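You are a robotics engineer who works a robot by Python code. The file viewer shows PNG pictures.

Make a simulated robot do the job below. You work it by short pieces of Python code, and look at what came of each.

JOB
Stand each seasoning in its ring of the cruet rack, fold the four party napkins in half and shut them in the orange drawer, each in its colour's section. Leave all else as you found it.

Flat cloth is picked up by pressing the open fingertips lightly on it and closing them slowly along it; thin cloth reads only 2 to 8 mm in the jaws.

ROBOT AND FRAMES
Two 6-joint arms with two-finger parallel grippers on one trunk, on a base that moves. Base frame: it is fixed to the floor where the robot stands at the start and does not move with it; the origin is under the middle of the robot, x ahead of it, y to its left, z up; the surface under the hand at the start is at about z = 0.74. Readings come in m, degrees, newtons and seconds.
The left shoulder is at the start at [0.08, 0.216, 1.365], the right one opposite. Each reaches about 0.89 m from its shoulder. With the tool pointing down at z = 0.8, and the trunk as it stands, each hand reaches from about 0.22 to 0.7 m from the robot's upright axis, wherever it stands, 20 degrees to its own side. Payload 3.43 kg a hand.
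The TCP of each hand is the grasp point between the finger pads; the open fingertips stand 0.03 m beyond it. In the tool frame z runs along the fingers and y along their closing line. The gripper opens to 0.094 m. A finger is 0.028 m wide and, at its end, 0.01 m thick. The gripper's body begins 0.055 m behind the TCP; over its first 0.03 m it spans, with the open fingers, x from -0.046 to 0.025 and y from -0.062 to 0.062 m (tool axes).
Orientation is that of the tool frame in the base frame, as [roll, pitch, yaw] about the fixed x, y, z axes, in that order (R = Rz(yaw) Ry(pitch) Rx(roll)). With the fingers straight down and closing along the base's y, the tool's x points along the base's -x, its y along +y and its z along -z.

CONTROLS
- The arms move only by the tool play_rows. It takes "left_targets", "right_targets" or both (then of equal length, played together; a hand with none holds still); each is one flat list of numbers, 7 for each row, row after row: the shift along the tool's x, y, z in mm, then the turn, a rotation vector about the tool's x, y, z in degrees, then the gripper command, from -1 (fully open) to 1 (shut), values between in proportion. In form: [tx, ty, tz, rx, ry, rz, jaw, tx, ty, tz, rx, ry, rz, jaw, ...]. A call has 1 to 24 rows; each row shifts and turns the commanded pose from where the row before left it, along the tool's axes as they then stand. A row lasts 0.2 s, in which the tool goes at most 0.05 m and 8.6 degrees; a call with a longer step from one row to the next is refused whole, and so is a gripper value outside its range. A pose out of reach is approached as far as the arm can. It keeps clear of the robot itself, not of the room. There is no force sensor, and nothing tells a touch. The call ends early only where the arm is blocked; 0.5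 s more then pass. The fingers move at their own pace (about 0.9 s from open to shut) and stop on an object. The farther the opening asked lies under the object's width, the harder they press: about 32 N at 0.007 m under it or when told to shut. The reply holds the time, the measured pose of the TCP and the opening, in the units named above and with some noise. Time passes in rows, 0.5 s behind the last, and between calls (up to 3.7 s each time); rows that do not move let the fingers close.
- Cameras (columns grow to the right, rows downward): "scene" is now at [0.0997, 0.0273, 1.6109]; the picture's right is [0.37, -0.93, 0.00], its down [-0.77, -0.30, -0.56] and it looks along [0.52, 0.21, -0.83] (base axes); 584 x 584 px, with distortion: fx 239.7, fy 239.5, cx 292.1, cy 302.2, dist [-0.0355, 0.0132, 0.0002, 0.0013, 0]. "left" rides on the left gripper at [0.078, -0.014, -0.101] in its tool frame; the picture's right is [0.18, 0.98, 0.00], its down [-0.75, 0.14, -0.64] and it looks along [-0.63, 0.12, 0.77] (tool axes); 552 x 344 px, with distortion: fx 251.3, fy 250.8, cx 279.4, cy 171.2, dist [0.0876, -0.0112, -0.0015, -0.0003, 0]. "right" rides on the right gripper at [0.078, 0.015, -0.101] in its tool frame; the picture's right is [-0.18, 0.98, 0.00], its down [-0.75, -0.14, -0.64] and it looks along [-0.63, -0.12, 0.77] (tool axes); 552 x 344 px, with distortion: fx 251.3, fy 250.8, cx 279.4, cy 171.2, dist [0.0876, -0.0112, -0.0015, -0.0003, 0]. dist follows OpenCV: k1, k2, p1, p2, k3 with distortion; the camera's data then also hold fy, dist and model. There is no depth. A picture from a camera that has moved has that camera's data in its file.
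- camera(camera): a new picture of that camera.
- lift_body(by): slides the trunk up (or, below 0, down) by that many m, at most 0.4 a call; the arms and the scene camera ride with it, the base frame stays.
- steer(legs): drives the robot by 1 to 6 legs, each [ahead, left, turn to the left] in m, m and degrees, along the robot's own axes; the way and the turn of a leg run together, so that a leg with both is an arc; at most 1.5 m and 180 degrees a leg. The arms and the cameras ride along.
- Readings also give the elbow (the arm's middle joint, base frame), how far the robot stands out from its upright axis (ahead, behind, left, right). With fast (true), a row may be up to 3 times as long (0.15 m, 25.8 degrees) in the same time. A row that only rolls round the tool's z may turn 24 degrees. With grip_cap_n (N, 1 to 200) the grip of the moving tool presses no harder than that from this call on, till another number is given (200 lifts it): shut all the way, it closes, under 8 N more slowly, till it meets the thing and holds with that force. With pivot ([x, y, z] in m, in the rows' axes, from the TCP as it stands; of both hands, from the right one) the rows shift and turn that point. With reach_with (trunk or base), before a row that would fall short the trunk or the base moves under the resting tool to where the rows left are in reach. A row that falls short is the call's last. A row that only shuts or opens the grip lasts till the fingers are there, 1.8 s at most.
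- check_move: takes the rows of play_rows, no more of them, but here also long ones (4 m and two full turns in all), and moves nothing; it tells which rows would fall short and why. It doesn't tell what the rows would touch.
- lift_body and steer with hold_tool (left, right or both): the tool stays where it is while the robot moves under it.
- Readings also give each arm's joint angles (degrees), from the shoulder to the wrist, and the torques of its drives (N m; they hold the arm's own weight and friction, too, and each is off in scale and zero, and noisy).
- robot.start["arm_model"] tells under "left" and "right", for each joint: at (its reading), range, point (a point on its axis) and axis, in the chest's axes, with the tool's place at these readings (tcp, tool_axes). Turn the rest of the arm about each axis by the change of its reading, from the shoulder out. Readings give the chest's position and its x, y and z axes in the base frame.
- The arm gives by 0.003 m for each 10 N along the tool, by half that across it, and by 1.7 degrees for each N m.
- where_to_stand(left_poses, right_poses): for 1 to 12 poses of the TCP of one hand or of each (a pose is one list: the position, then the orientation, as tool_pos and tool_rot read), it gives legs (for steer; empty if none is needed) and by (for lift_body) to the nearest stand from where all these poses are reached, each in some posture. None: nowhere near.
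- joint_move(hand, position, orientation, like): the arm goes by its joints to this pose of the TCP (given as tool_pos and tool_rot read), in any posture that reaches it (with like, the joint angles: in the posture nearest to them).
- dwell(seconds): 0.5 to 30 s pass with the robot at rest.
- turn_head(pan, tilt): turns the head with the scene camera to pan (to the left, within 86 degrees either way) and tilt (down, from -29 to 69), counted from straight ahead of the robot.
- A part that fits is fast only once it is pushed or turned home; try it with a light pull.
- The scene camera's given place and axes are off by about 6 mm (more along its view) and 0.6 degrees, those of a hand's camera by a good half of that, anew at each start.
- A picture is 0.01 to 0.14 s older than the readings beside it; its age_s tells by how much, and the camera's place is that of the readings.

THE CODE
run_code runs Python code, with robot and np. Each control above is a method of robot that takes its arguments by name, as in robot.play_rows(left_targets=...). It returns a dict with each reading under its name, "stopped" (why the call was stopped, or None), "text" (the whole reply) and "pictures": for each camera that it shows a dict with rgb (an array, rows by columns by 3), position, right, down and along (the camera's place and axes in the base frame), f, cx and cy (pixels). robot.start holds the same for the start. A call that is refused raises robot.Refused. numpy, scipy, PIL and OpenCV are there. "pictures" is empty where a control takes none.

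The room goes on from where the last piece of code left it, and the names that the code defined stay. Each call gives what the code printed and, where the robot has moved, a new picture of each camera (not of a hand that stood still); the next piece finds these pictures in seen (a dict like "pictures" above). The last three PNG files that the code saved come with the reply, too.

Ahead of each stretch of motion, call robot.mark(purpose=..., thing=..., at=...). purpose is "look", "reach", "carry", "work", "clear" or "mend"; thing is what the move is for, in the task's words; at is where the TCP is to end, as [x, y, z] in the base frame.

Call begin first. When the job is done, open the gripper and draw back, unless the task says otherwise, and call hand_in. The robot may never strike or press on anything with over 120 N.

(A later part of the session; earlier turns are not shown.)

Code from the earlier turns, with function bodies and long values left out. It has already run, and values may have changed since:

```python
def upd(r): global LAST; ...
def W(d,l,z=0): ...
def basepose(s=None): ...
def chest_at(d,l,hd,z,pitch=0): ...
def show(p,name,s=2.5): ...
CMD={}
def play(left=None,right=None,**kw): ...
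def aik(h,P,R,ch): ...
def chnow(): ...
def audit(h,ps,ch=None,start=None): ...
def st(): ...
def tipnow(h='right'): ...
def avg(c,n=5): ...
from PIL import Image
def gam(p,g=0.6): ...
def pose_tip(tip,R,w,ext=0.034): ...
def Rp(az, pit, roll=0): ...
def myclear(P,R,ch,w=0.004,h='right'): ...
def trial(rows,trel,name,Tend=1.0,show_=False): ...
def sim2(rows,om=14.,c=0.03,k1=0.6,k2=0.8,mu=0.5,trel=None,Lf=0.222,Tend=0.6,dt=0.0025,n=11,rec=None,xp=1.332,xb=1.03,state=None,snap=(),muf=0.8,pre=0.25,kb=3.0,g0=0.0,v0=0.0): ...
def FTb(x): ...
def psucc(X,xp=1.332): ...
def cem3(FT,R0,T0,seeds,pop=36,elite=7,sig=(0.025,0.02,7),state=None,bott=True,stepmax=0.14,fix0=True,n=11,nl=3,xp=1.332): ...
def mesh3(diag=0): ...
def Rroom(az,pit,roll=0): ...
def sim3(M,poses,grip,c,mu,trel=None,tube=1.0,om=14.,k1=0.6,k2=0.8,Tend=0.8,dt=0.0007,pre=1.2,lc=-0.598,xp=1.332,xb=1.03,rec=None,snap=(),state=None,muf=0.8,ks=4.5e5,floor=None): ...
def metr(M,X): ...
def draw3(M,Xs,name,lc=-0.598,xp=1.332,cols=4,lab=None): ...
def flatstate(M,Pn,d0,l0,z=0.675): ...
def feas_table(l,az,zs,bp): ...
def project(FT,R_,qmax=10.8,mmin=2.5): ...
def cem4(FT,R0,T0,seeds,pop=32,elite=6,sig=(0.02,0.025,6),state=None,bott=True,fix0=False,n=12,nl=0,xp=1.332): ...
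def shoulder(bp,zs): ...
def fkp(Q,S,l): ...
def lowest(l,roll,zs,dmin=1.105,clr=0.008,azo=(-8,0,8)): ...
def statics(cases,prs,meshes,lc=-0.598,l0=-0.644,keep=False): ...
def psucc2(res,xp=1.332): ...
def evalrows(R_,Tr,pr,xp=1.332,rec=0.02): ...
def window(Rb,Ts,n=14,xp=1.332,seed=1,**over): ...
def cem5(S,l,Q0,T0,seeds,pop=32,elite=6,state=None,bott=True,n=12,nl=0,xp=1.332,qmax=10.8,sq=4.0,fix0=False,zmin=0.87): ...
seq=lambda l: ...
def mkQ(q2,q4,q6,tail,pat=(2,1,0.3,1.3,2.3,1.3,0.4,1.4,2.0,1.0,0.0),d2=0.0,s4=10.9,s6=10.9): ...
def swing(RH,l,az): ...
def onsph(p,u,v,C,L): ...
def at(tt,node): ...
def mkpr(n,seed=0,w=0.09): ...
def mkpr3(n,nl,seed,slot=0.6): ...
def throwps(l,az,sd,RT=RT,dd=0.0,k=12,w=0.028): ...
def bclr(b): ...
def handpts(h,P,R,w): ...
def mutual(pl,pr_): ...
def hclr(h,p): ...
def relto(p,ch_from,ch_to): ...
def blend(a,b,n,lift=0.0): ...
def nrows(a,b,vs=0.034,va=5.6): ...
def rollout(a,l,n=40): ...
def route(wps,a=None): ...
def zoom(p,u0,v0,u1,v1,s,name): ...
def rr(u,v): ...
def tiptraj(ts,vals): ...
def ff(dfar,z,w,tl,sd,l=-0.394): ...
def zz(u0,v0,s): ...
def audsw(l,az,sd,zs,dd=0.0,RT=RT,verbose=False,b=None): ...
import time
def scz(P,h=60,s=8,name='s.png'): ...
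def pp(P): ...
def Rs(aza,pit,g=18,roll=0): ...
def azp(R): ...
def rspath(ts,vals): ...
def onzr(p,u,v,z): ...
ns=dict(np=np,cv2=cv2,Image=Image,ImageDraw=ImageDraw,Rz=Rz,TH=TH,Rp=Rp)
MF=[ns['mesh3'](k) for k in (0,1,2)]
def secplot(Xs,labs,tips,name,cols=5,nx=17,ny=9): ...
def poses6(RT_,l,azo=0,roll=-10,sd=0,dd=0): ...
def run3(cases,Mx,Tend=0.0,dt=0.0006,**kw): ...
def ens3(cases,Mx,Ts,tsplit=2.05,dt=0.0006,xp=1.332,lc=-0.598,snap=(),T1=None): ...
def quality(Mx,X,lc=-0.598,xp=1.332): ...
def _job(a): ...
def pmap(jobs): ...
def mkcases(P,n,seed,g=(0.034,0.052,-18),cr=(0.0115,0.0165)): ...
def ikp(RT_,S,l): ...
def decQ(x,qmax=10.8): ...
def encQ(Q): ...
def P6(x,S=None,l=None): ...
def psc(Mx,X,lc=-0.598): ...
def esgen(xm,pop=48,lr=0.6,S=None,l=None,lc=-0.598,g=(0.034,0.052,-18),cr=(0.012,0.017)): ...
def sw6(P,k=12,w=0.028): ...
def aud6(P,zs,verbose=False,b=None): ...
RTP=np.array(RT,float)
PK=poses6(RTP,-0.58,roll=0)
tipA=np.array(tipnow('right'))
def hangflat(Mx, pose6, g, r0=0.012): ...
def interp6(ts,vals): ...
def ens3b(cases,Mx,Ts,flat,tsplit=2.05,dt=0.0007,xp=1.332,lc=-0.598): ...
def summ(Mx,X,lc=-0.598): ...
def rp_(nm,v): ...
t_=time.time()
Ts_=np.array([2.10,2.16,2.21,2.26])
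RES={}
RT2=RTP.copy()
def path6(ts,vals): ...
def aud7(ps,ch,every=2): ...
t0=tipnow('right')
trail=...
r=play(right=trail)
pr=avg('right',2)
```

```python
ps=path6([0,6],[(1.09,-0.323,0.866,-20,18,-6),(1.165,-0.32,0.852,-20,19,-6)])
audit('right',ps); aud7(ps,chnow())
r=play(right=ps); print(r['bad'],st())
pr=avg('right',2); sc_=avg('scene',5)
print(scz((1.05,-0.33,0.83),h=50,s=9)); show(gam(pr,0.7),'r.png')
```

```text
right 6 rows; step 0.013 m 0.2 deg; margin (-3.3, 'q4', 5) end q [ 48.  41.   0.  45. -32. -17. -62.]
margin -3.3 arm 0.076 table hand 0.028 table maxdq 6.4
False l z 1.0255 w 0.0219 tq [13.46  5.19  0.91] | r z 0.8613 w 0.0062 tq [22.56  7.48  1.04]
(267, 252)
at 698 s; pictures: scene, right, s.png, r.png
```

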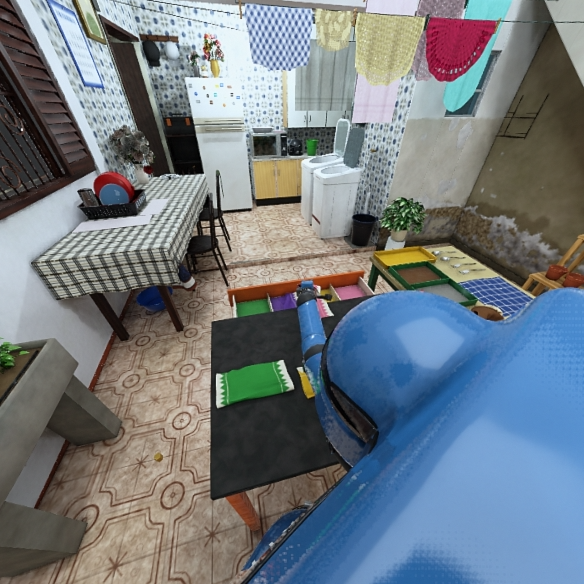

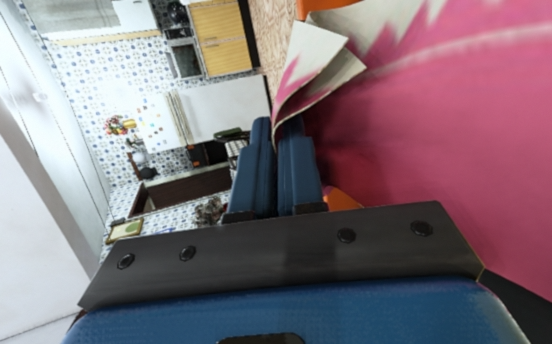

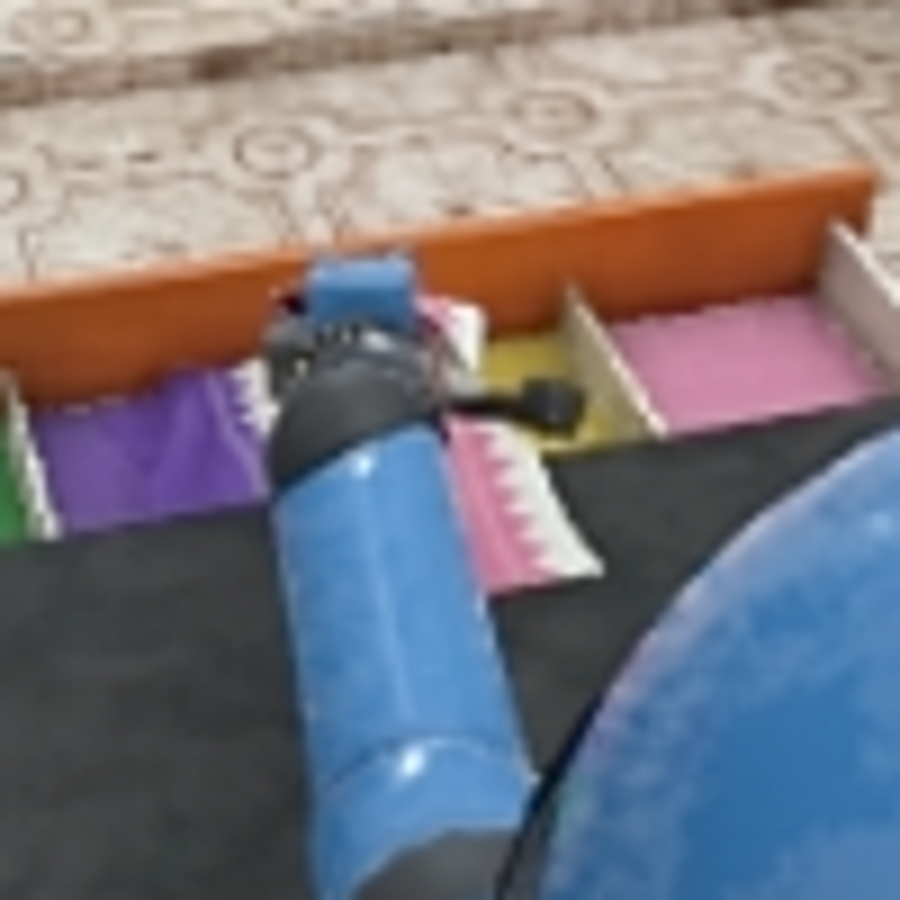

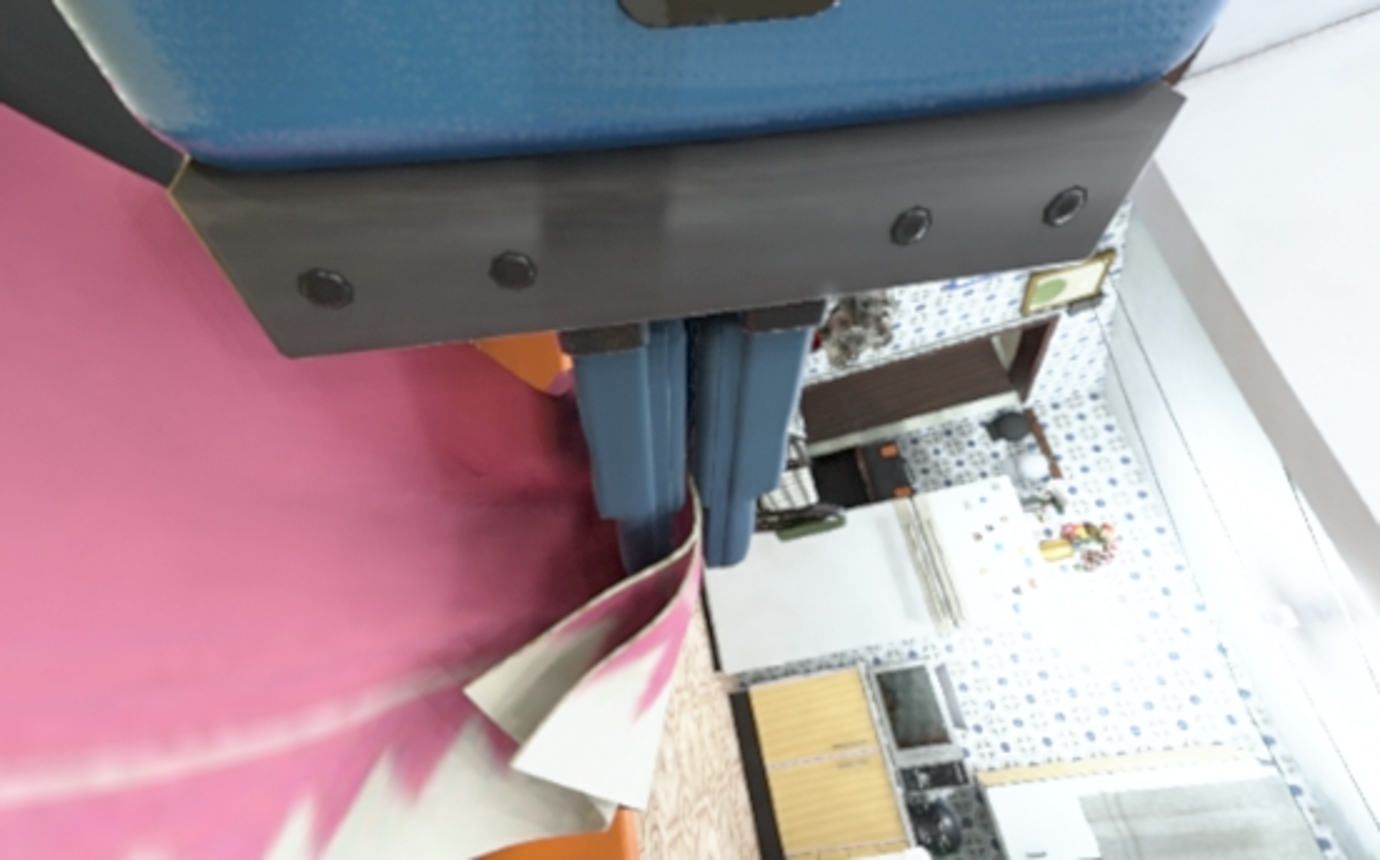

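```python
t0=tipnow('right')
ps=path6([0,4,10,14,22],[(t0[0],t0[1],t0[2],-20,19,-6),(1.135,-0.322,0.915,-20,18,-6),(1.06,-0.33,1.03,-21,19,-6),(1.04,-0.38,1.105,-23,21,-6),(1.02,-0.575,1.108,-28,25,-5)])
audit('right',ps); aud7(ps,chnow())
robot.mark(purpose='carry',thing='pink napkin',at=[float(x) for x in ps[-1][0]])
r=play(right=ps+[ps[-1]]*2); print(r['bad'],st())
pr=avg('right',2); sc_=avg('scene',5)
print(scz((1.02,-0.575,1.0),h=50,s=9)); show(gam(pr,0.7),'r.png')
```

```text
right 22 rows; step 0.031 m 0.9 deg; margin (3.3, 'q4', 0) end q [  75.   48.    0.   83.    9.  -67. -102.]
margin 3.3 arm 0.089 table hand 0.042 table maxdq 6.1
False l z 1.0253 w 0.0219 tq [13.31  5.14  0.94] | r z 1.1202 w 0.0062 tq [23.09  6.54  1.32]
(331, 215)
at 704 s; pictures: scene, right, s.png, r.png
```

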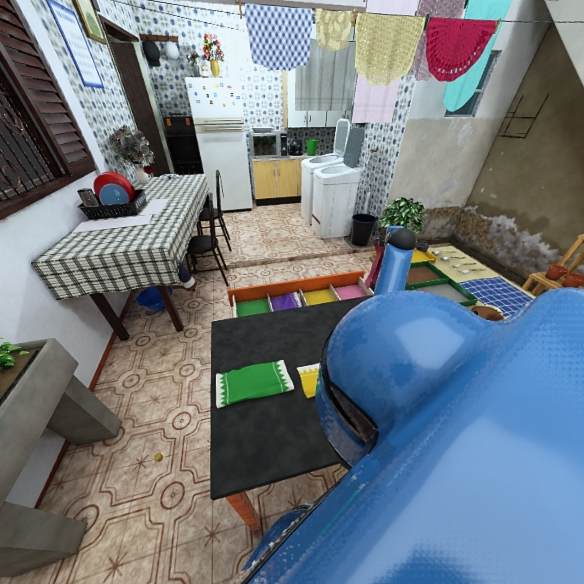

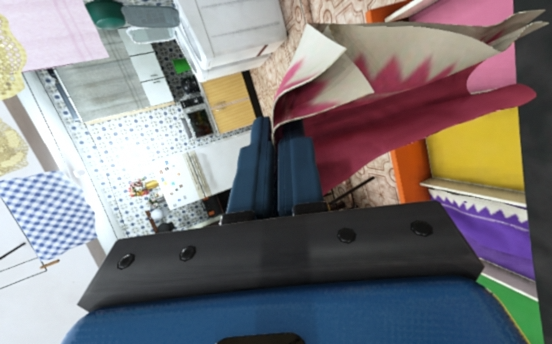

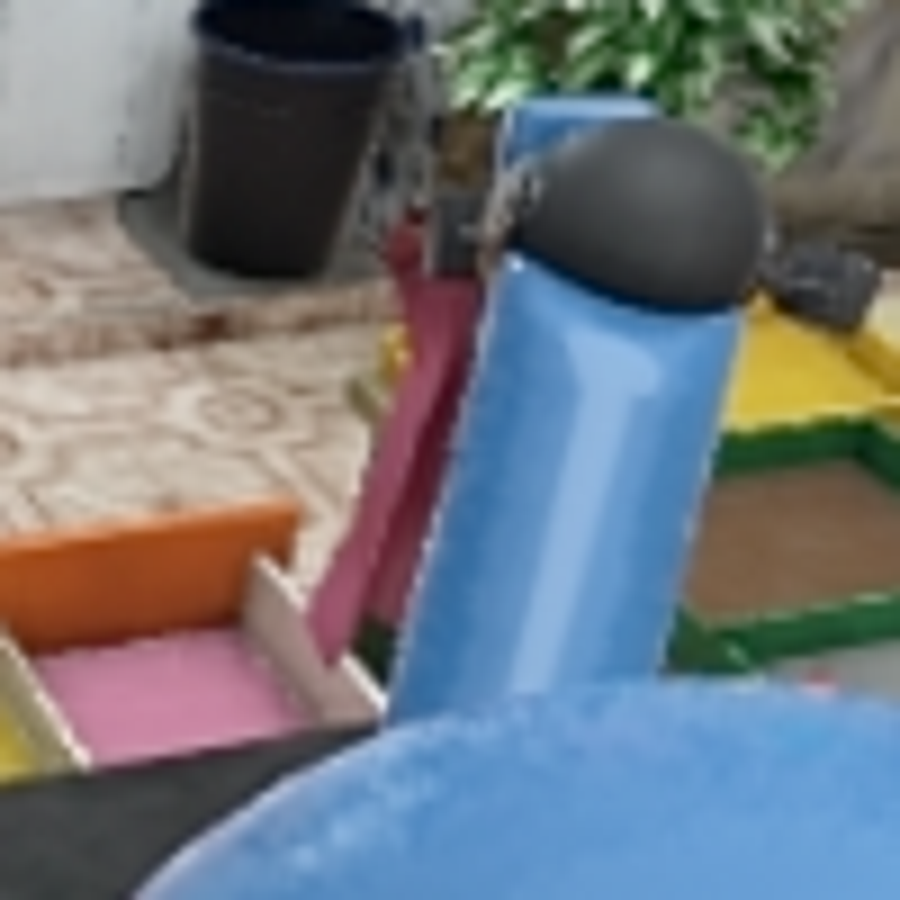

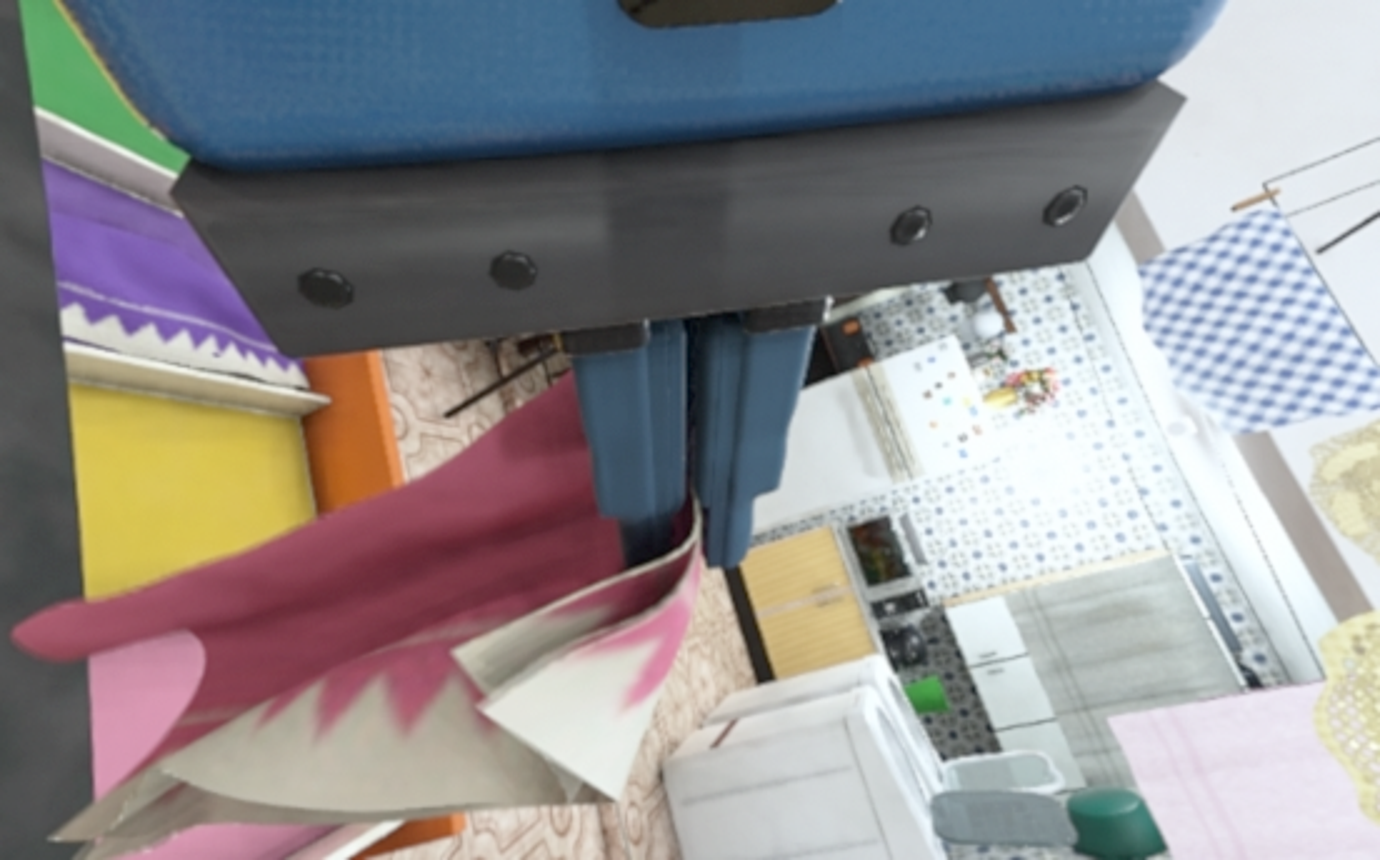

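```python
T0_=np.array(tipnow('right'))
for nm,(u,v),L_ in [('fold',(15,637),0.228),('b',(185,630),0.218),('c',(205,660),0.218),('d',(140,765),0.222),('open',(52,838),0.228)]:
    print(nm,np.round(onsph(pr,*rr(u,v),T0_,L_)-T0_,3))
t_=time.time()
grid=[(c_,k1_,k2_) for c_ in (0.009,0.0105,0.012,0.0135) for k1_,k2_ in ((2.6,0.0),(2.1,0.6),(1.5,1.5))]
for k in (0,1,2):
    A_=np.array(grid); o_=ns['sim3'](MF[k],np.array([PK[:11]]*len(grid)),(0.034,0.052,-18),A_[:,0],0.6,om=20.,k1=A_[:,1],k2=A_[:,2],dt=0.0007,pre=1.5,T1=2.4,snap=(0,2.33))
    for i,gv in enumerate(grid):
        G0=o_['snaps'][0].reshape(17,9,-1,3)[-1,:,i]-PK[0,:3]; G=o_['snaps'][2.33].reshape(17,9,-1,3)[-1,:,i]-tipA
        print(k,gv,'rest',np.round(G0[[-1,4,0],:2].ravel(),3),'peak',np.round(G[[-1,4,0],:2].ravel(),3))
print(time.time()-t_)
```

```text
fold [-0.002  0.035 -0.225]
b [ 0.038  0.026 -0.213]
c [ 0.044  0.014 -0.213]
d [ 0.026 -0.015 -0.22 ]
open [ 0.006 -0.028 -0.226]
0 (0.009, 2.6, 0.0) rest [-0.023  0.028  0.031  0.011 -0.011 -0.022] peak [ 0.092  0.033  0.099 -0.003  0.118 -0.041]
0 (0.009, 2.1, 0.6) rest [-0.023  0.027  0.031  0.012 -0.011 -0.022] peak [ 0.117  0.03   0.099 -0.003  0.129 -0.042]
0 (0.009, 1.5, 1.5) rest [-0.023  0.027  0.031  0.012 -0.012 -0.021] peak [ 0.137  0.028  0.107 -0.008  0.145 -0.037]
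0 (0.0105, 2.6, 0.0) rest [-0.016  0.035  0.031  0.006 -0.014 -0.023] peak [ 0.103  0.041  0.088  0.001  0.106 -0.048]
0 (0.0105, 2.1, 0.6) rest [-0.017  0.035  0.031  0.006 -0.014 -0.023] peak [ 0.121  0.037  0.092 -0.002  0.125 -0.043]
0 (0.0105, 1.5, 1.5) rest [-0.016  0.035  0.031  0.006 -0.014 -0.023] peak [ 0.115  0.036  0.106 -0.004  0.114 -0.054]
0 (0.012, 2.6, 0.0) rest [-0.013  0.038  0.029  0.006 -0.015 -0.029] peak [ 0.1    0.055  0.1   -0.     0.112 -0.054]
0 (0.012, 2.1, 0.6) rest [-0.013  0.038  0.029  0.006 -0.015 -0.029] peak [ 0.111  0.048  0.101 -0.004  0.128 -0.042]
0 (0.012, 1.5, 1.5) rest [-0.013  0.038  0.029  0.006 -0.015 -0.029] peak [ 0.121  0.042  0.102 -0.005  0.134 -0.038]
0 (0.0135, 2.6, 0.0) rest [-0.009  0.047  0.024  0.004 -0.015 -0.036] peak [ 0.116  0.045  0.085  0.008  0.115 -0.038]
0 (0.0135, 2.1, 0.6) rest [-0.009  0.047  0.024  0.005 -0.015 -0.036] peak [ 0.121  0.05   0.09   0.005  0.122 -0.028]
0 (0.0135, 1.5, 1.5) rest [-0.009  0.047  0.024  0.005 -0.015 -0.036] peak [ 0.127  0.039  0.127 -0.016  0.083 -0.03 ]
1 (0.009, 2.6, 0.0) rest [-0.013  0.026  0.031 -0.007 -0.02  -0.012] peak [ 0.088  0.03   0.113 -0.003  0.108 -0.045]
1 (0.009, 2.1, 0.6) rest [-0.013  0.026  0.031 -0.007 -0.02  -0.012] peak [ 0.108  0.039  0.13  -0.006  0.114 -0.051]
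1 (0.009, 1.5, 1.5) rest [-0.013  0.026  0.031 -0.007 -0.02  -0.012] peak [ 0.125  0.032  0.147 -0.011  0.111 -0.048]
1 (0.0105, 2.6, 0.0) rest [-0.012  0.031  0.029 -0.006 -0.021 -0.021] peak [ 0.096  0.035  0.125 -0.006  0.088 -0.039]
1 (0.0105, 2.1, 0.6) rest [-0.01   0.031  0.03  -0.006 -0.022 -0.02 ] peak [ 0.107  0.032  0.135 -0.005  0.102 -0.048]
1 (0.0105, 1.5, 1.5) rest [-0.01   0.031  0.03  -0.006 -0.022 -0.02 ] peak [ 0.126  0.038  0.146 -0.007  0.108 -0.042]
1 (0.012, 2.6, 0.0) rest [-0.008  0.037  0.027 -0.005 -0.021 -0.032] peak [ 0.095  0.038  0.123 -0.005  0.09  -0.038]
1 (0.012, 2.1, 0.6) rest [-0.008  0.037  0.027 -0.005 -0.021 -0.032] peak [ 0.107  0.039  0.132 -0.007  0.113 -0.056]
1 (0.012, 1.5, 1.5) rest [-0.009  0.037  0.027 -0.005 -0.021 -0.032] peak [ 0.125  0.037  0.145 -0.009  0.109 -0.034]
1 (0.0135, 2.6, 0.0) rest [-0.008  0.042  0.024 -0.003 -0.018 -0.04 ] peak [ 0.104  0.031  0.12  -0.021  0.078 -0.016]
1 (0.0135, 2.1, 0.6) rest [-0.008  0.042  0.024 -0.003 -0.017 -0.04 ] peak [ 0.117  0.028  0.13  -0.023  0.088 -0.022]
1 (0.0135, 1.5, 1.5) rest [-0.008  0.042  0.024 -0.003 -0.017 -0.04 ] peak [ 0.13   0.025  0.137 -0.028  0.097 -0.024]
2 (0.009, 2.6, 0.0) rest [-0.014  0.029  0.032 -0.003 -0.018 -0.019] peak [ 0.114  0.027  0.108 -0.011  0.089 -0.046]
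2 (0.009, 2.1, 0.6) rest [-0.014  0.029  0.032 -0.003 -0.018 -0.019] peak [ 0.134  0.021  0.123 -0.014  0.105 -0.062]
2 (0.009, 1.5, 1.5) rest [-0.014  0.029  0.032 -0.003 -0.018 -0.019] peak [ 0.137 -0.011  0.095 -0.017  0.139 -0.015]
2 (0.0105, 2.6, 0.0) rest [-0.011  0.033  0.03  -0.004 -0.018 -0.024] peak [ 0.129  0.025  0.087 -0.01   0.103 -0.033]
2 (0.0105, 2.1, 0.6) rest [-0.011  0.033  0.03  -0.004 -0.018 -0.024] peak [ 0.135  0.033  0.105 -0.013  0.104 -0.047]
2 (0.0105, 1.5, 1.5) rest [-0.011  0.033  0.03  -0.004 -0.018 -0.024] peak [ 0.136  0.011  0.095 -0.013  0.139 -0.019]
2 (0.012, 2.6, 0.0) rest [-0.004  0.034  0.03  -0.007 -0.02  -0.021] peak [ 0.133  0.03   0.098 -0.007  0.078 -0.053]
2 (0.012, 2.1, 0.6) rest [-0.004  0.034  0.03  -0.008 -0.02  -0.02 ] peak [ 0.145  0.02   0.111 -0.011  0.07  -0.034]
2 (0.012, 1.5, 1.5) rest [-0.004  0.034  0.03  -0.008 -0.02  -0.02 ] peak [ 0.145  0.011  0.101 -0.011  0.12  -0.037]
2 (0.0135, 2.6, 0.0) rest [-0.001  0.039  0.029 -0.006 -0.02  -0.028] peak [ 0.126  0.021  0.079  0.004  0.104 -0.045]
2 (0.0135, 2.1, 0.6) rest [-0.001  0.039  0.029 -0.006 -0.02  -0.028] peak [ 0.138  0.018  0.09   0.003  0.117 -0.041]
2 (0.0135, 1.5, 1.5) rest [-0.001  0.039  0.029 -0.006 -0.02  -0.028] peak [ 0.153  0.014  0.112 -0.005  0.071 -0.043]
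24.256758213043213
at 704 s; pictures: none, as the robot has not moved
```

```python
t_=time.time(); Ts_=np.array([2.10,2.16,2.21,2.26]); RES={}
var={'az0':dict(azo=0,roll=0),'az8':dict(azo=8,roll=0),'az8 sd7':dict(azo=8,sd=7,roll=0),'az8 sd7 r-6':dict(azo=8,sd=7,roll=-6),'az14 sd7':dict(azo=14,sd=7,roll=0),'az8 sd7 r8':dict(azo=8,sd=7,roll=8)}
for k in (0,1,2):
    cs_=[]
    for nm,kw in var.items(): cs_+=mkcases(poses6(RTP,-0.58,**kw),5,k+5,g=(0.030,0.053,-9),cr=(0.0105,0.0145))
    X,h,a_=ens3b(cs_,MF[k],Ts_,False); v=summ(MF[k],X).reshape(len(var),5,4,5)
    for i,nm in enumerate(var): RES.setdefault(nm,[]).append(v[i])
for nm,v in RES.items(): rp_(nm,np.concatenate(v))
for nm,kw in var.items(): aud6(poses6(RTP,-0.58,**kw),1.058)
print(time.time()-t_)
```

```text
az0        area [0.64 0.69 0.67 0.6 ] p 0.47 l -0.588+-0.017 yaw -9.2+-9.3 far 1.311
az8        area [0.67 0.69 0.72 0.63] p 0.51 l -0.587+-0.015 yaw -6.1+-14.1 far 1.314
az8 sd7    area [0.61 0.6  0.7  0.59] p 0.44 l -0.578+-0.016 yaw -3.4+-11.9 far 1.309
az8 sd7 r-6 area [0.63 0.67 0.72 0.61] p 0.50 l -0.577+-0.015 yaw -6.4+-11.9 far 1.315
az14 sd7   area [0.63 0.61 0.68 0.61] p 0.45 l -0.575+-0.014 yaw 1.0+-12.2 far 1.315
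az8 sd7 r8 area [0.64 0.63 0.63 0.56] p 0.43 l -0.579+-0.017 yaw -1.0+-8.7 far 1.311
l -0.580 zs 1.058: margin 3.6@2 steps [10.1  9.9  7.9 10.8  5.6 10.7 10.7 10.1 10.2 10.8  4.1  6.5  3.9  6.9
  5.8] arm 0.071 purple hand 0.080 orange
l -0.580 zs 1.058: margin 2.3@2 steps [10.3 10.2  8.1 11.   5.6 11.  10.9 10.  10.2 10.9  4.1  6.6  3.9  6.9
  5.8] arm 0.061 purple hand 0.074 orange
l -0.580 zs 1.058: margin 1.7@2 steps [ 9.7  9.3  7.4 10.1  5.3  9.9 10.   9.4  9.7  9.8  3.9  6.3  3.7  6.7
  5.5] arm 0.060 purple hand 0.073 orange
l -0.580 zs 1.058: margin 1.7@2 steps [ 9.7  9.3  7.4 10.1  5.3  9.9 10.   9.4  9.7  9.8  3.9  6.3  3.7  6.7
  5.5] arm 0.060 purple hand 0.074 orange
l -0.580 zs 1.058: margin -1.1@2 steps [10.   9.9  7.9 10.5  5.3 10.3 10.5  9.4  9.7 10.1  3.9  6.4  3.6  6.5
  5.4] arm 0.056 purple hand 0.072 orange
l -0.580 zs 1.058: margin 1.7@2 steps [ 9.7  9.3  7.4 10.1  5.3  9.9 10.   9.4  9.7  9.8  3.9  6.3  3.7  6.7
  5.5] arm 0.060 purple hand 0.074 orange
77.43429970741272
at 704 s; pictures: none, as the robot has not moved
```

```python
bp=basepose(); t_=time.time()
def feas(l,zs,d,z,pt,azo=0,roll=0):
    ch=chest_at(*bp,zs); R=Rp(np.degrees(np.arctan2(l+0.1407,d-0.386))+azo,pt,roll); P=W(d,l,z)-0.03*R[:,2]
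    q,m=aik('right',P,R,ch)
    if np.delete(m,2).min()<1.5: return None
    c=myclear(P,R,ch,0.028); return min(c[1],c[3]),(c[2] if c[1]<c[3] else c[4])
for zs in (1.0,1.06,1.12,1.18,1.24):
    line='zs %.2f: '%zs
    for z in (0.82,0.85,0.88,0.91,0.94):
        best=None
        for d in np.arange(1.13,1.03,-0.01):
            for pt in (16,22,28,34,40,46,52):
                f=feas(-0.582,zs,d,z,pt)
                if f and f[0]>0.012: best=(round(d,2),pt,round(f[0],3),f[1]); break
            if best: break
        line+='z%.2f %s; '%(z,best)
    print(line.replace('np.float64',''))
print(time.time()-t_)
```

```text
zs 1.00: z0.82 None; z0.85 ((1.12), 28, (0.012), 'orange'); z0.88 ((1.13), 22, (0.024), 'table'); z0.91 ((1.13), 16, (0.017), 'table'); z0.94 ((1.13), 16, (0.032), 'table'); 
zs 1.06: z0.82 None; z0.85 ((1.1), 34, (0.027), 'teal'); z0.88 ((1.12), 22, (0.024), 'orange'); z0.91 ((1.13), 16, (0.038), 'orange'); z0.94 ((1.13), 16, (0.048), 'purple'); 
zs 1.12: z0.82 None; z0.85 ((1.09), 34, (0.021), 'teal'); z0.88 ((1.11), 22, (0.024), 'orange'); z0.91 ((1.12), 16, (0.037), 'orange'); z0.94 ((1.13), 16, (0.054), 'purple'); 
zs 1.18: z0.82 None; z0.85 ((1.06), 40, (0.015), 'orange'); z0.88 ((1.09), 22, (0.013), 'teal'); z0.91 ((1.1), 16, (0.027), 'teal'); z0.94 ((1.11), 16, (0.051), 'purple'); 
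zs 1.24: z0.82 None; z0.85 None; z0.88 ((1.06), 28, (0.018), 'teal'); z0.91 ((1.07), 16, (0.021), 'teal'); z0.94 ((1.09), 16, (0.05), 'purple'); 
1.946549892425537
at 704 s; pictures: none, as the robot has not moved
```

```python
def mkRT(tail,head=RTP[:10]): return np.vstack([head,tail])
var={'A':mkRT([[1.0985,1.06,27],[1.111,0.96,26],[1.108,0.865,30],[1.108,0.86,30],[1.108,0.86,30],[1.108,0.86,30]]),
     'B':mkRT([[1.0985,1.06,27],[1.111,1.0,25],[1.108,0.875,29],[1.108,0.86,30],[1.108,0.86,30],[1.108,0.86,30]]),
     'C':mkRT([[1.09,1.03,27],[1.111,0.95,25],[1.108,0.86,30],[1.108,0.86,30],[1.108,0.86,30],[1.108,0.86,30]],np.array(RTP[:10])-[0,0.03,0]),
     'D':mkRT([[1.0985,1.06,27],[1.111,1.0,25],[1.108,0.875,29],[1.10,0.86,33],[1.08,0.86,38],[1.07,0.86,40]])}
t_=time.time(); RES={}; Ts_=np.array([2.3,2.45,3.3]); PRE={}
for k in (0,1):
    cs_=[]
    for nm,R_ in var.items(): cs_+=mkcases(poses6(R_,-0.582,azo=6,roll=0),5,k+5,g=(0.032,0.053,-14),cr=(0.0105,0.0145))
    X,a_,b_=ens3(cs_,MF[k],Ts_,dt=0.0007,snap=(3.25,)); v=summ(MF[k],X).reshape(len(var),5,3,5)
    for i,nm in enumerate(var): RES.setdefault(nm,[]).append(v[i]); PRE.setdefault(nm,[]).append(b_['snaps'][3.25][:,2::3][:,5*i:5*i+5,0].max(0))
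for nm,v in RES.items(): rp_(nm,np.concatenate(v)); print('   far before release',np.round(np.concatenate(PRE[nm]),2))
ns['draw3'](MF[1],[b_['snaps'][3.25][:,3*i+2] for i in range(5,10)]+[X[:,3*i+2] for i in range(5,10)],'m.png',cols=5); print(time.time()-t_)
```

```text
A          area [0.49 0.35 0.35] p 0.13 l -0.590+-0.011 yaw -4.4+-68.2 far 1.202
   far before release [1.17 1.15 1.17 1.18 1.17 1.14 1.15 1.17 1.16 1.16]
B          area [0.53 0.42 0.33] p 0.17 l -0.587+-0.016 yaw -10.9+-88.1 far 1.208
   far before release [1.14 1.15 1.15 1.17 1.15 1.14 1.15 1.15 1.15 1.16]
C          area [0.47 0.37 0.31] p 0.13 l -0.584+-0.011 yaw -7.6+-59.3 far 1.196
   far before release [1.17 1.16 1.17 1.18 1.18 1.13 1.16 1.15 1.17 1.19]
D          area [0.54 0.36 0.33] p 0.17 l -0.587+-0.013 yaw -10.3+-95.2 far 1.204
   far before release [1.13 1.14 1.14 1.16 1.13 1.14 1.15 1.14 1.15 1.15]
75.15520119667053
at 704 s; pictures: m.png
```

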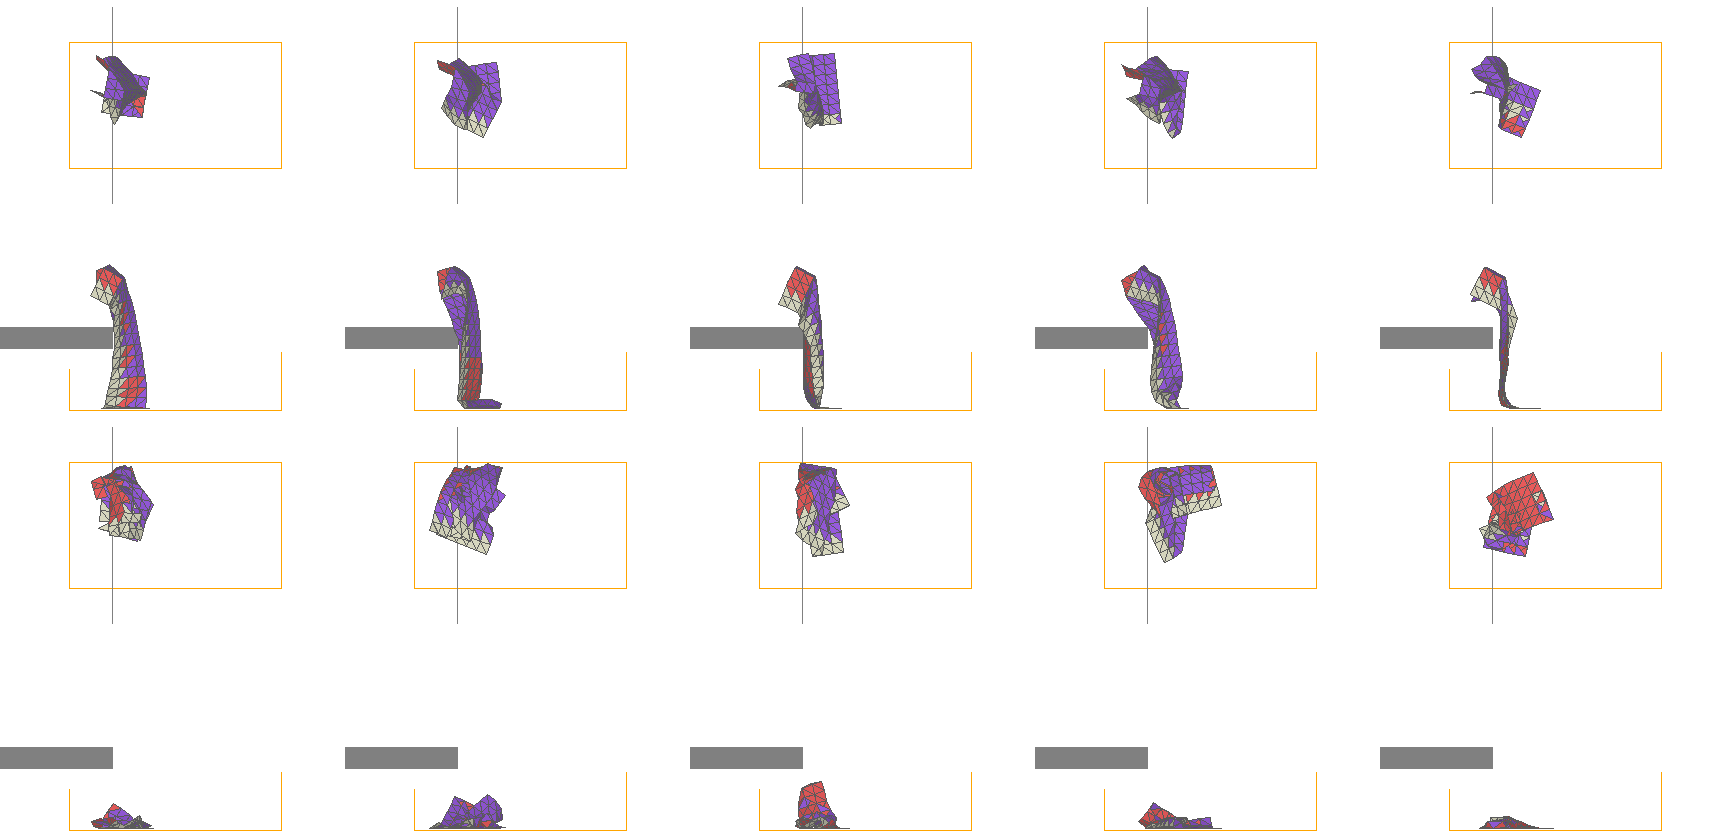

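```python
cs_=mkcases(poses6(RTP,-0.58,azo=6,roll=0),6,11,g=(0.030,0.053,-12),cr=(0.0105,0.0135)); Ts_=np.array([2.12,2.18,2.24])
sn=(2.3,2.4,2.47,2.54,2.6)
X,a_,b_=ens3(cs_,MF[1],Ts_,dt=0.0007,snap=sn)
print(np.round(summ(MF[1],X)[:,0].reshape(6,3),2))
def sheet(Mx,rows,name,labs=None,sc=0.75):
    n=len(rows[0]); ns['draw3'](Mx,[x for r_ in rows for x in r_],name,cols=n,lab=labs); im=Image.open(name); im.resize((int(im.size[0]*sc),int(im.size[1]*sc)),Image.LANCZOS).save(name)
sheet(MF[1],[[b_['snaps'][t][:,3*i+1] for t in sn]+[X[:,3*i+1]] for i in range(4)],'m.png',sc=0.8)
```

```text
[[0.68 0.68 0.78]
 [0.84 0.71 0.78]
 [0.59 0.54 0.63]
 [0.84 0.83 0.95]
 [0.67 0.65 0.78]
 [0.4  0.31 0.34]]
at 704 s; pictures: m.png
```

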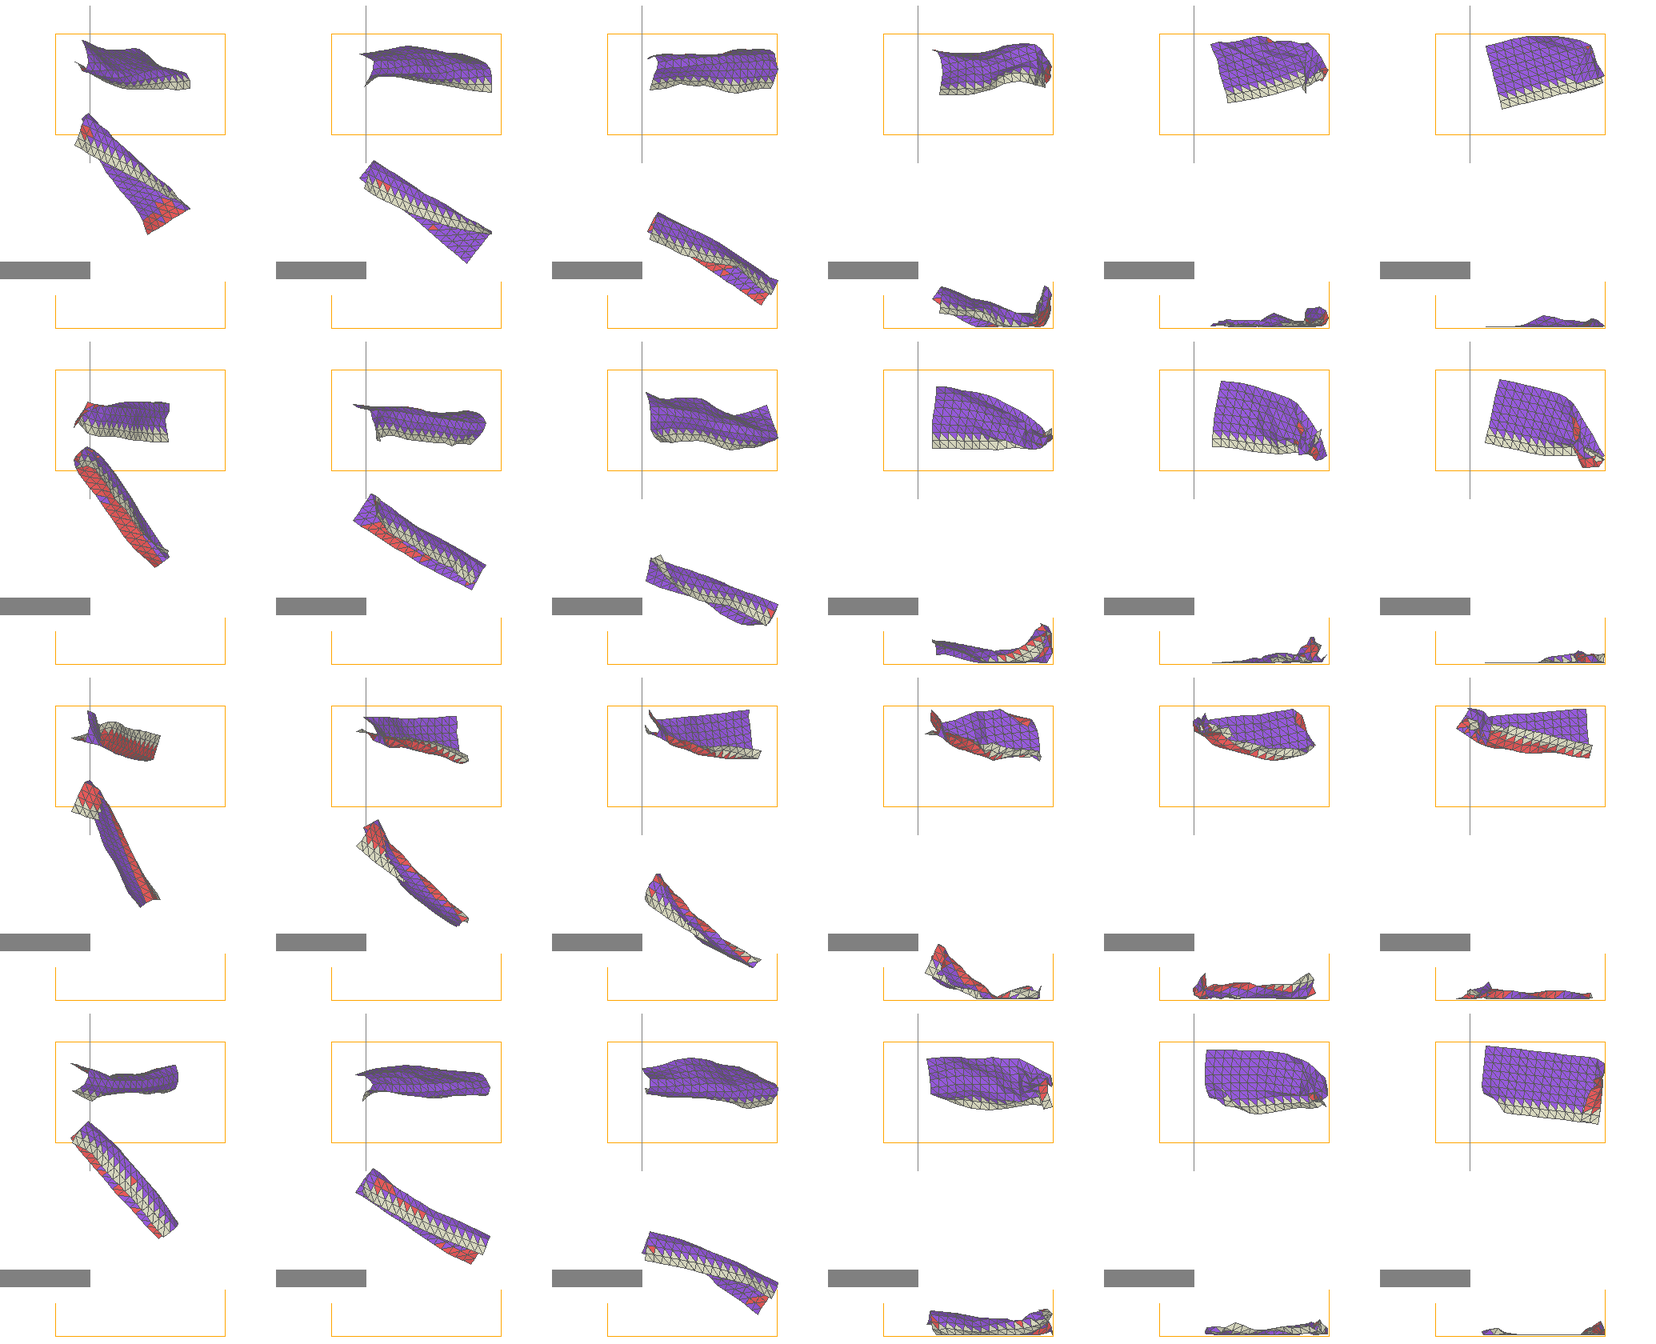

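```python
SRCF='''
import numpy as np, scipy.sparse as sp, cv2
f4=np.float32
def frames6(y):
    az,pt,ro=np.radians(y[:,3:6].T); z=np.stack([np.cos(pt)*np.cos(az),np.cos(pt)*np.sin(az),-np.sin(pt)],0); x0=np.stack([np.sin(az),-np.cos(az),0*az],0); y0=np.cross(z,x0,axis=0)
    x=x0*np.cos(ro)+y0*np.sin(ro); return x.astype(f4),np.cross(z,x,axis=0).astype(f4),z.astype(f4)
def fsim(M,diag,poses,pr,t0,t1,st=None,trel=None,dt=0.0012,lc=-0.598,xp=1.332,xb=1.03,snap=(),ramp=0.0,kx=0.0,bott=False,coll=True):
    NX,NY=M['NX'],M['NY']; N=NX*NY; Pn,K1,_=poses.shape; u=M['u']; A=lambda k:np.asarray(pr[k],f4)
    c3=A('c')**3; mu=A('mu'); om=np.asarray(pr['om'],float)[:,None]; k1=A('k1')+f4(kx); k2=A('k2'); muf=A('muf')
    mi=M['mi']; Q=M['Qs']; ga=np.radians(pr['ga']); rx=u[:,0:1]-pr['gx']; ry=u[:,1:2]-pr['gy']; sa=(rx*np.cos(ga)+ry*np.sin(ga)).astype(f4); sl=(-rx*np.sin(ga)+ry*np.cos(ga)).astype(f4)
    pin=(sa<pr['ext'])&(sa>-0.05)&(np.abs(sl)<pr['hw']); ix=np.where(pin.any(1))[0]; pn=pin[ix]; sai=sa[ix][:,None]; sli=sl[ix][:,None]
    trel=np.full(Pn,99.) if trel is None else trel
    if st is None:
        y=poses[:,0].copy(); yd=np.zeros_like(y); y0=y.copy(); y0[:,4]=90 if ramp else y[:,4]; ex,ey,ez=frames6(y0)
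        X=(y[:,:3].T.astype(f4)[None]-sl[:,None]*ex[None]+sa[:,None]*ez[None]).astype(f4); V=np.zeros_like(X)
    else: X,V,y,yd=[a.copy() for a in st]
    hx,hy=M['hx'],M['hy']; S=slice(None); lo,hi=slice(0,-1),slice(1,None)
    fam=[((lo,S),(hi,S),hx),((S,lo),(S,hi),hy),((lo,lo),(hi,hi),np.hypot(hx,hy)) if diag==0 else ((hi,lo),(lo,hi),np.hypot(hx,hy))]
    Lp=[None]*3; ks=f4(6e4); kd=f4(20./dt); sub=3; h=dt*sub; snaps={}; hit=np.zeros(Pn); dtf=f4(dt); n=int(round((t1-t0)/h))*sub; low=False
    for it in range(n):
        t=t0+it*dt; Xg=X.reshape(NX,NY,3,Pn)
        if it%sub==0:
            if ramp: yy=y.copy(); yy[:,4]=90+(y[:,4]-90)*min(1,(t-t0)/ramp)
            else:
                s=min(max(t,0)/0.2,K1-1-1e-9); k=int(s); ref=poses[:,k]+(poses[:,k+1]-poses[:,k])*(s-k); yd+=h*(om**2*(ref-y)-2*om*yd); y+=h*yd; yy=y
            ex,ey,ez=frames6(yy); tp=yy[:,:3].T.astype(f4); held=t<=trel; hp=(pn&held)[:,None]; Vp=(tp[None]-sli*ex[None]+sai*ez[None]-X[ix])/f4(h)
            a=np.gradient(Xg,axis=0).reshape(N,3,Pn); b=np.gradient(Xg,axis=1).reshape(N,3,Pn)
            nr=np.stack([a[:,1]*b[:,2]-a[:,2]*b[:,1],a[:,2]*b[:,0]-a[:,0]*b[:,2],a[:,0]*b[:,1]-a[:,1]*b[:,0]],1); nr/=np.sqrt((nr*nr).sum(1,keepdims=True))+f4(1e-12)
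            vn=(V*nr).sum(1,keepdims=True); Fx=-k1*V-(k2*np.abs(vn)*vn)*nr; Fx[:,2]-=f4(9.81)
            Fx-=(Q@(X+V*A('bd')).reshape(N,-1)).reshape(N,3,Pn)*c3*mi
            if not held.all():
                rl=X[ix]-tp[None]; rX=(rl*ex).sum(1); rY=(rl*ey).sum(1); rZ=(rl*ez).sum(1); gap=(np.minimum(np.maximum(t-trel,0)*0.052,0.011)+0.002).astype(f4)
                act=pn&~held&(rZ<0.002)&(np.abs(rX)<0.022)&(np.abs(rY)<gap+0.006)
                if act.any():
                    pen=np.where(act,np.clip(rY,-gap,gap)-rY,0); vr=V[ix]-yd[:,:3].T.astype(f4); vy=(vr*ey).sum(1); dvn=np.where(pen*vy<0,-vy,0)+pen/h*0.3; vt=vr-vy[:,None]*ey; nv=np.sqrt((vt*vt).sum(1))+1e-6
                    V[ix]+=(dvn[:,None]*ey-vt*np.minimum(1,muf*np.abs(dvn)/nv)[:,None]).astype(f4)
            low=coll and X[:,2].min()<0.815
            if bott: hit+=h*(((X[:,0]<0.945)&(X[:,2]<0.888))|((X[:,0]<0.85)&(X[:,2]<0.96))).any(0)
        F=np.zeros_like(Xg)
        for j,(sa_,sb_,L0) in enumerate(fam):
            E=Xg[sb_]-Xg[sa_]; L=np.sqrt(np.einsum('ijcp,ijcp->ijp',E,E)); f=ks*(L-f4(L0))
            if Lp[j] is not None: f+=kd*(L-Lp[j])
            Lp[j]=L; f/=L; E*=f[:,:,None]; F[sa_]+=E; F[sb_]-=E
        F=F.reshape(N,3,Pn); F*=mi; F+=Fx; F*=dtf; V+=F; V[ix]=np.where(hp,Vp,V[ix]); dX=V*dtf
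        if low:
            d0,l0,z0=X[:,0],X[:,1],X[:,2]; d_=d0+dX[:,0]; l_=l0+dX[:,1]; z_=z0+dX[:,2]; al=np.abs(l_-lc)
            top=(d_<1.09)&(z0>0.788); zf=np.where(top,f4(0.793),f4(0.675)); zf[(d_>xp)&(d_<xp+0.022)&(z0>0.753)]=0.757; zf[(np.abs(al-0.09)<0.011)&(z0>0.712)]=np.maximum(zf[(np.abs(al-0.09)<0.011)&(z0>0.712)],0.716)
            pen=np.maximum(zf-z_,0); fr=np.minimum(1,np.where(top,f4(0.3),mu)*pen/(np.hypot(dX[:,0],dX[:,1])+f4(1e-9))); d_-=dX[:,0]*fr; l_-=dX[:,1]*fr; z_+=pen
            l_=np.where((z_<0.712)&(np.abs(l0-lc)<0.086),np.clip(l_,f4(lc-0.085),f4(lc+0.085)),l_)
            d_=np.where((z_<0.753)&(d0<xp),np.clip(d_,f4(xb),f4(xp-0.002)),d_); d_=np.where((z_<0.788)&(z_>0.758)&(d0>1.091),np.maximum(d_,f4(1.092)),d_)
            Xn=np.stack([d_,l_,z_],1); V=(Xn-X)/dtf; X=Xn
        else: X+=dX
        for ts in snap:
            if ts not in snaps and t>=ts: snaps[ts]=X.transpose(0,2,1).copy()
    return dict(st=(X,V,y,yd),X=X.transpose(0,2,1),snaps=snaps,hit=hit,t=t0+n*dt)
'''
nf={}; exec(SRCF,nf); fsim=nf['fsim']
def prepM(Mx,nx=17,ny=9,lx=0.246,ly=0.116):
    import scipy.sparse as sp_
    m=np.maximum(Mx['m'],0.6*Mx['m'].max()); Qs=(Mx['Q']+Mx['Qf'])*9.81/m.max(); Qs[np.abs(Qs)<1e-6*np.abs(Qs).max()]=0
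    return {**Mx,'NX':nx,'NY':ny,'hx':lx/(nx-1),'hy':ly/(ny-1),'mi':(m.max()/m).astype(np.float32)[:,None,None],'Qs':sp_.csr_matrix(Qs.astype(np.float32))}
MQ=[prepM(MF[0]),prepM(MF[1])]
def mkp(n,seed,cr=(0.0105,0.016)):
    r_=np.random.default_rng(seed); U=lambda a,b:r_.uniform(a,b,n); k1=U(1.4,2.6)
    return dict(c=U(*cr),mu=U(0.3,0.9),om=U(16,25),k1=k1,k2=np.maximum(1.7-1.45*(k1-1.4),0)*U(0.8,1.2),muf=U(0.3,1.0),bd=np.exp(U(np.log(0.001),np.log(0.02))),ga=U(-24,-6),gx=U(0.024,0.04),gy=U(0.048,0.058),ext=U(0.002,0.016),hw=U(0.014,0.02))
sub_=lambda p,i:{k:v[i] for k,v in p.items()}
t_=time.time(); p_=mkp(200,1)
h_=fsim(MQ[1],1,np.array([PK[:2]*0+PK[0]]*200),p_,0,1.8,ramp=0.6,kx=7.0,coll=False); print(time.time()-t_,np.isnan(h_['X']).any(axis=(0,2)).sum())
G0=h_['X'].reshape(17,9,-1,3)[-1]-PK[0,:3]; print(np.round(np.percentile(G0[[-1,4,0],:,:2],[10,50,90],axis=1).reshape(3,-1),3))
```

```text
<string>:28: RuntimeWarning: overflow encountered in multiply
<string>:43: RuntimeWarning: invalid value encountered in divide
numpy/_core/_methods.py:51: RuntimeWarning: overflow encountered in reduce
  return umr_sum(a, axis, dtype, out, keepdims, initial, where)
4.958434820175171 35
[[nan nan nan nan nan nan]
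 [nan nan nan nan nan nan]
 [nan nan nan nan nan nan]]
at 704 s; pictures: none, as the robot has not moved
```

```python
def mkp(n,seed,cr=(0.010,0.016)):
    r_=np.random.default_rng(seed); U=lambda a,b:r_.uniform(a,b,n); k1=U(1.4,2.7)
    return dict(c=U(*cr),mu=U(0.3,0.9),om=U(16,25),k1=k1,k2=np.maximum(1.7-1.45*(k1-1.4),0)*U(0.8,1.2),muf=U(0.3,1.0),bd=U(0.002,0.006),ga=U(-26,-4),gx=U(0.024,0.04),gy=U(0.048,0.06),ext=U(0.002,0.018),hw=U(0.014,0.02))
t_=time.time(); LIB=[]
for k in (0,1):
    p_=mkp(400,k+1)
    h_=fsim(MQ[k],k,np.array([PK[:2]*0+PK[0]]*400),p_,0,1.9,ramp=0.6,kx=7.0,coll=False)
    G0=h_['X'].reshape(17,9,-1,3)[-1]-PK[0,:3]
    s_1=fsim(MQ[k],k,np.array([PK[:11]]*400),p_,0,2.36,st=h_['st'],coll=False,snap=(2.29,))
    G1=(s_1['X']+s_1['snaps'][2.29]).reshape(17,9,-1,3)[-1]/2-tipA
    f0=G0[[-1,4,0],:,:2].transpose(1,0,2).reshape(-1,6); f1=G1[[-1,0],:,:2].transpose(1,0,2).reshape(-1,4)
    e0=((f0-[0.006,0.028,0.047,0.004,0.009,-0.026])/0.012)**2; e1=((f1-[0.12,-0.014,0.091,-0.036])/[0.018,0.022,0.018,0.022])**2
    chi=np.nan_to_num(e0.sum(1)+e1.sum(1),nan=999); LIB.append((p_,chi,f0,f1)); o=np.argsort(chi)[:40]
    print(k,np.isnan(h_['X']).any(axis=(0,2)).sum(),np.round(chi[o][[0,10,39]],1),'rest',np.round(f0[o].mean(0),3),'peak',np.round(f1[o].mean(0),3)); print({a:(round(float(v[o].mean()),4),round(float(v[o].std()),4)) for a,v in p_.items()})
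print(time.time()-t_)
```

```text
0 2 [ 6.9 10.3 15.8] rest [-0.     0.032  0.041  0.003 -0.006 -0.021] peak [ 0.107  0.029  0.101 -0.015]
{'c': (0.0121, 0.0008), 'mu': (0.6122, 0.1764), 'om': (19.9825, 2.0026), 'k1': (2.0167, 0.3596), 'k2': (0.8176, 0.5215), 'muf': (0.6447, 0.2144), 'bd': (0.0037, 0.0011), 'ga': (-16.5218, 5.9843), 'gx': (0.0333, 0.0043), 'gy': (0.0525, 0.0028), 'ext': (0.0134, 0.0034), 'hw': (0.0169, 0.0019)}
1 6 [ 4.   7.5 11.5] rest [ 0.001  0.028  0.041 -0.002 -0.01  -0.021] peak [ 0.109  0.009  0.105 -0.032]
{'c': (0.0117, 0.0011), 'mu': (0.6039, 0.1829), 'om': (20.5009, 2.7588), 'k1': (2.0241, 0.3653), 'k2': (0.7825, 0.5178), 'muf': (0.6883, 0.2138), 'bd': (0.0043, 0.0012), 'ga': (-18.0095, 6.212), 'gx': (0.0325, 0.0038), 'gy': (0.0546, 0.0043), 'ext': (0.0121, 0.0044), 'hw': (0.0175, 0.0018)}
32.407817363739014
at 704 s; pictures: none, as the robot has not moved
```

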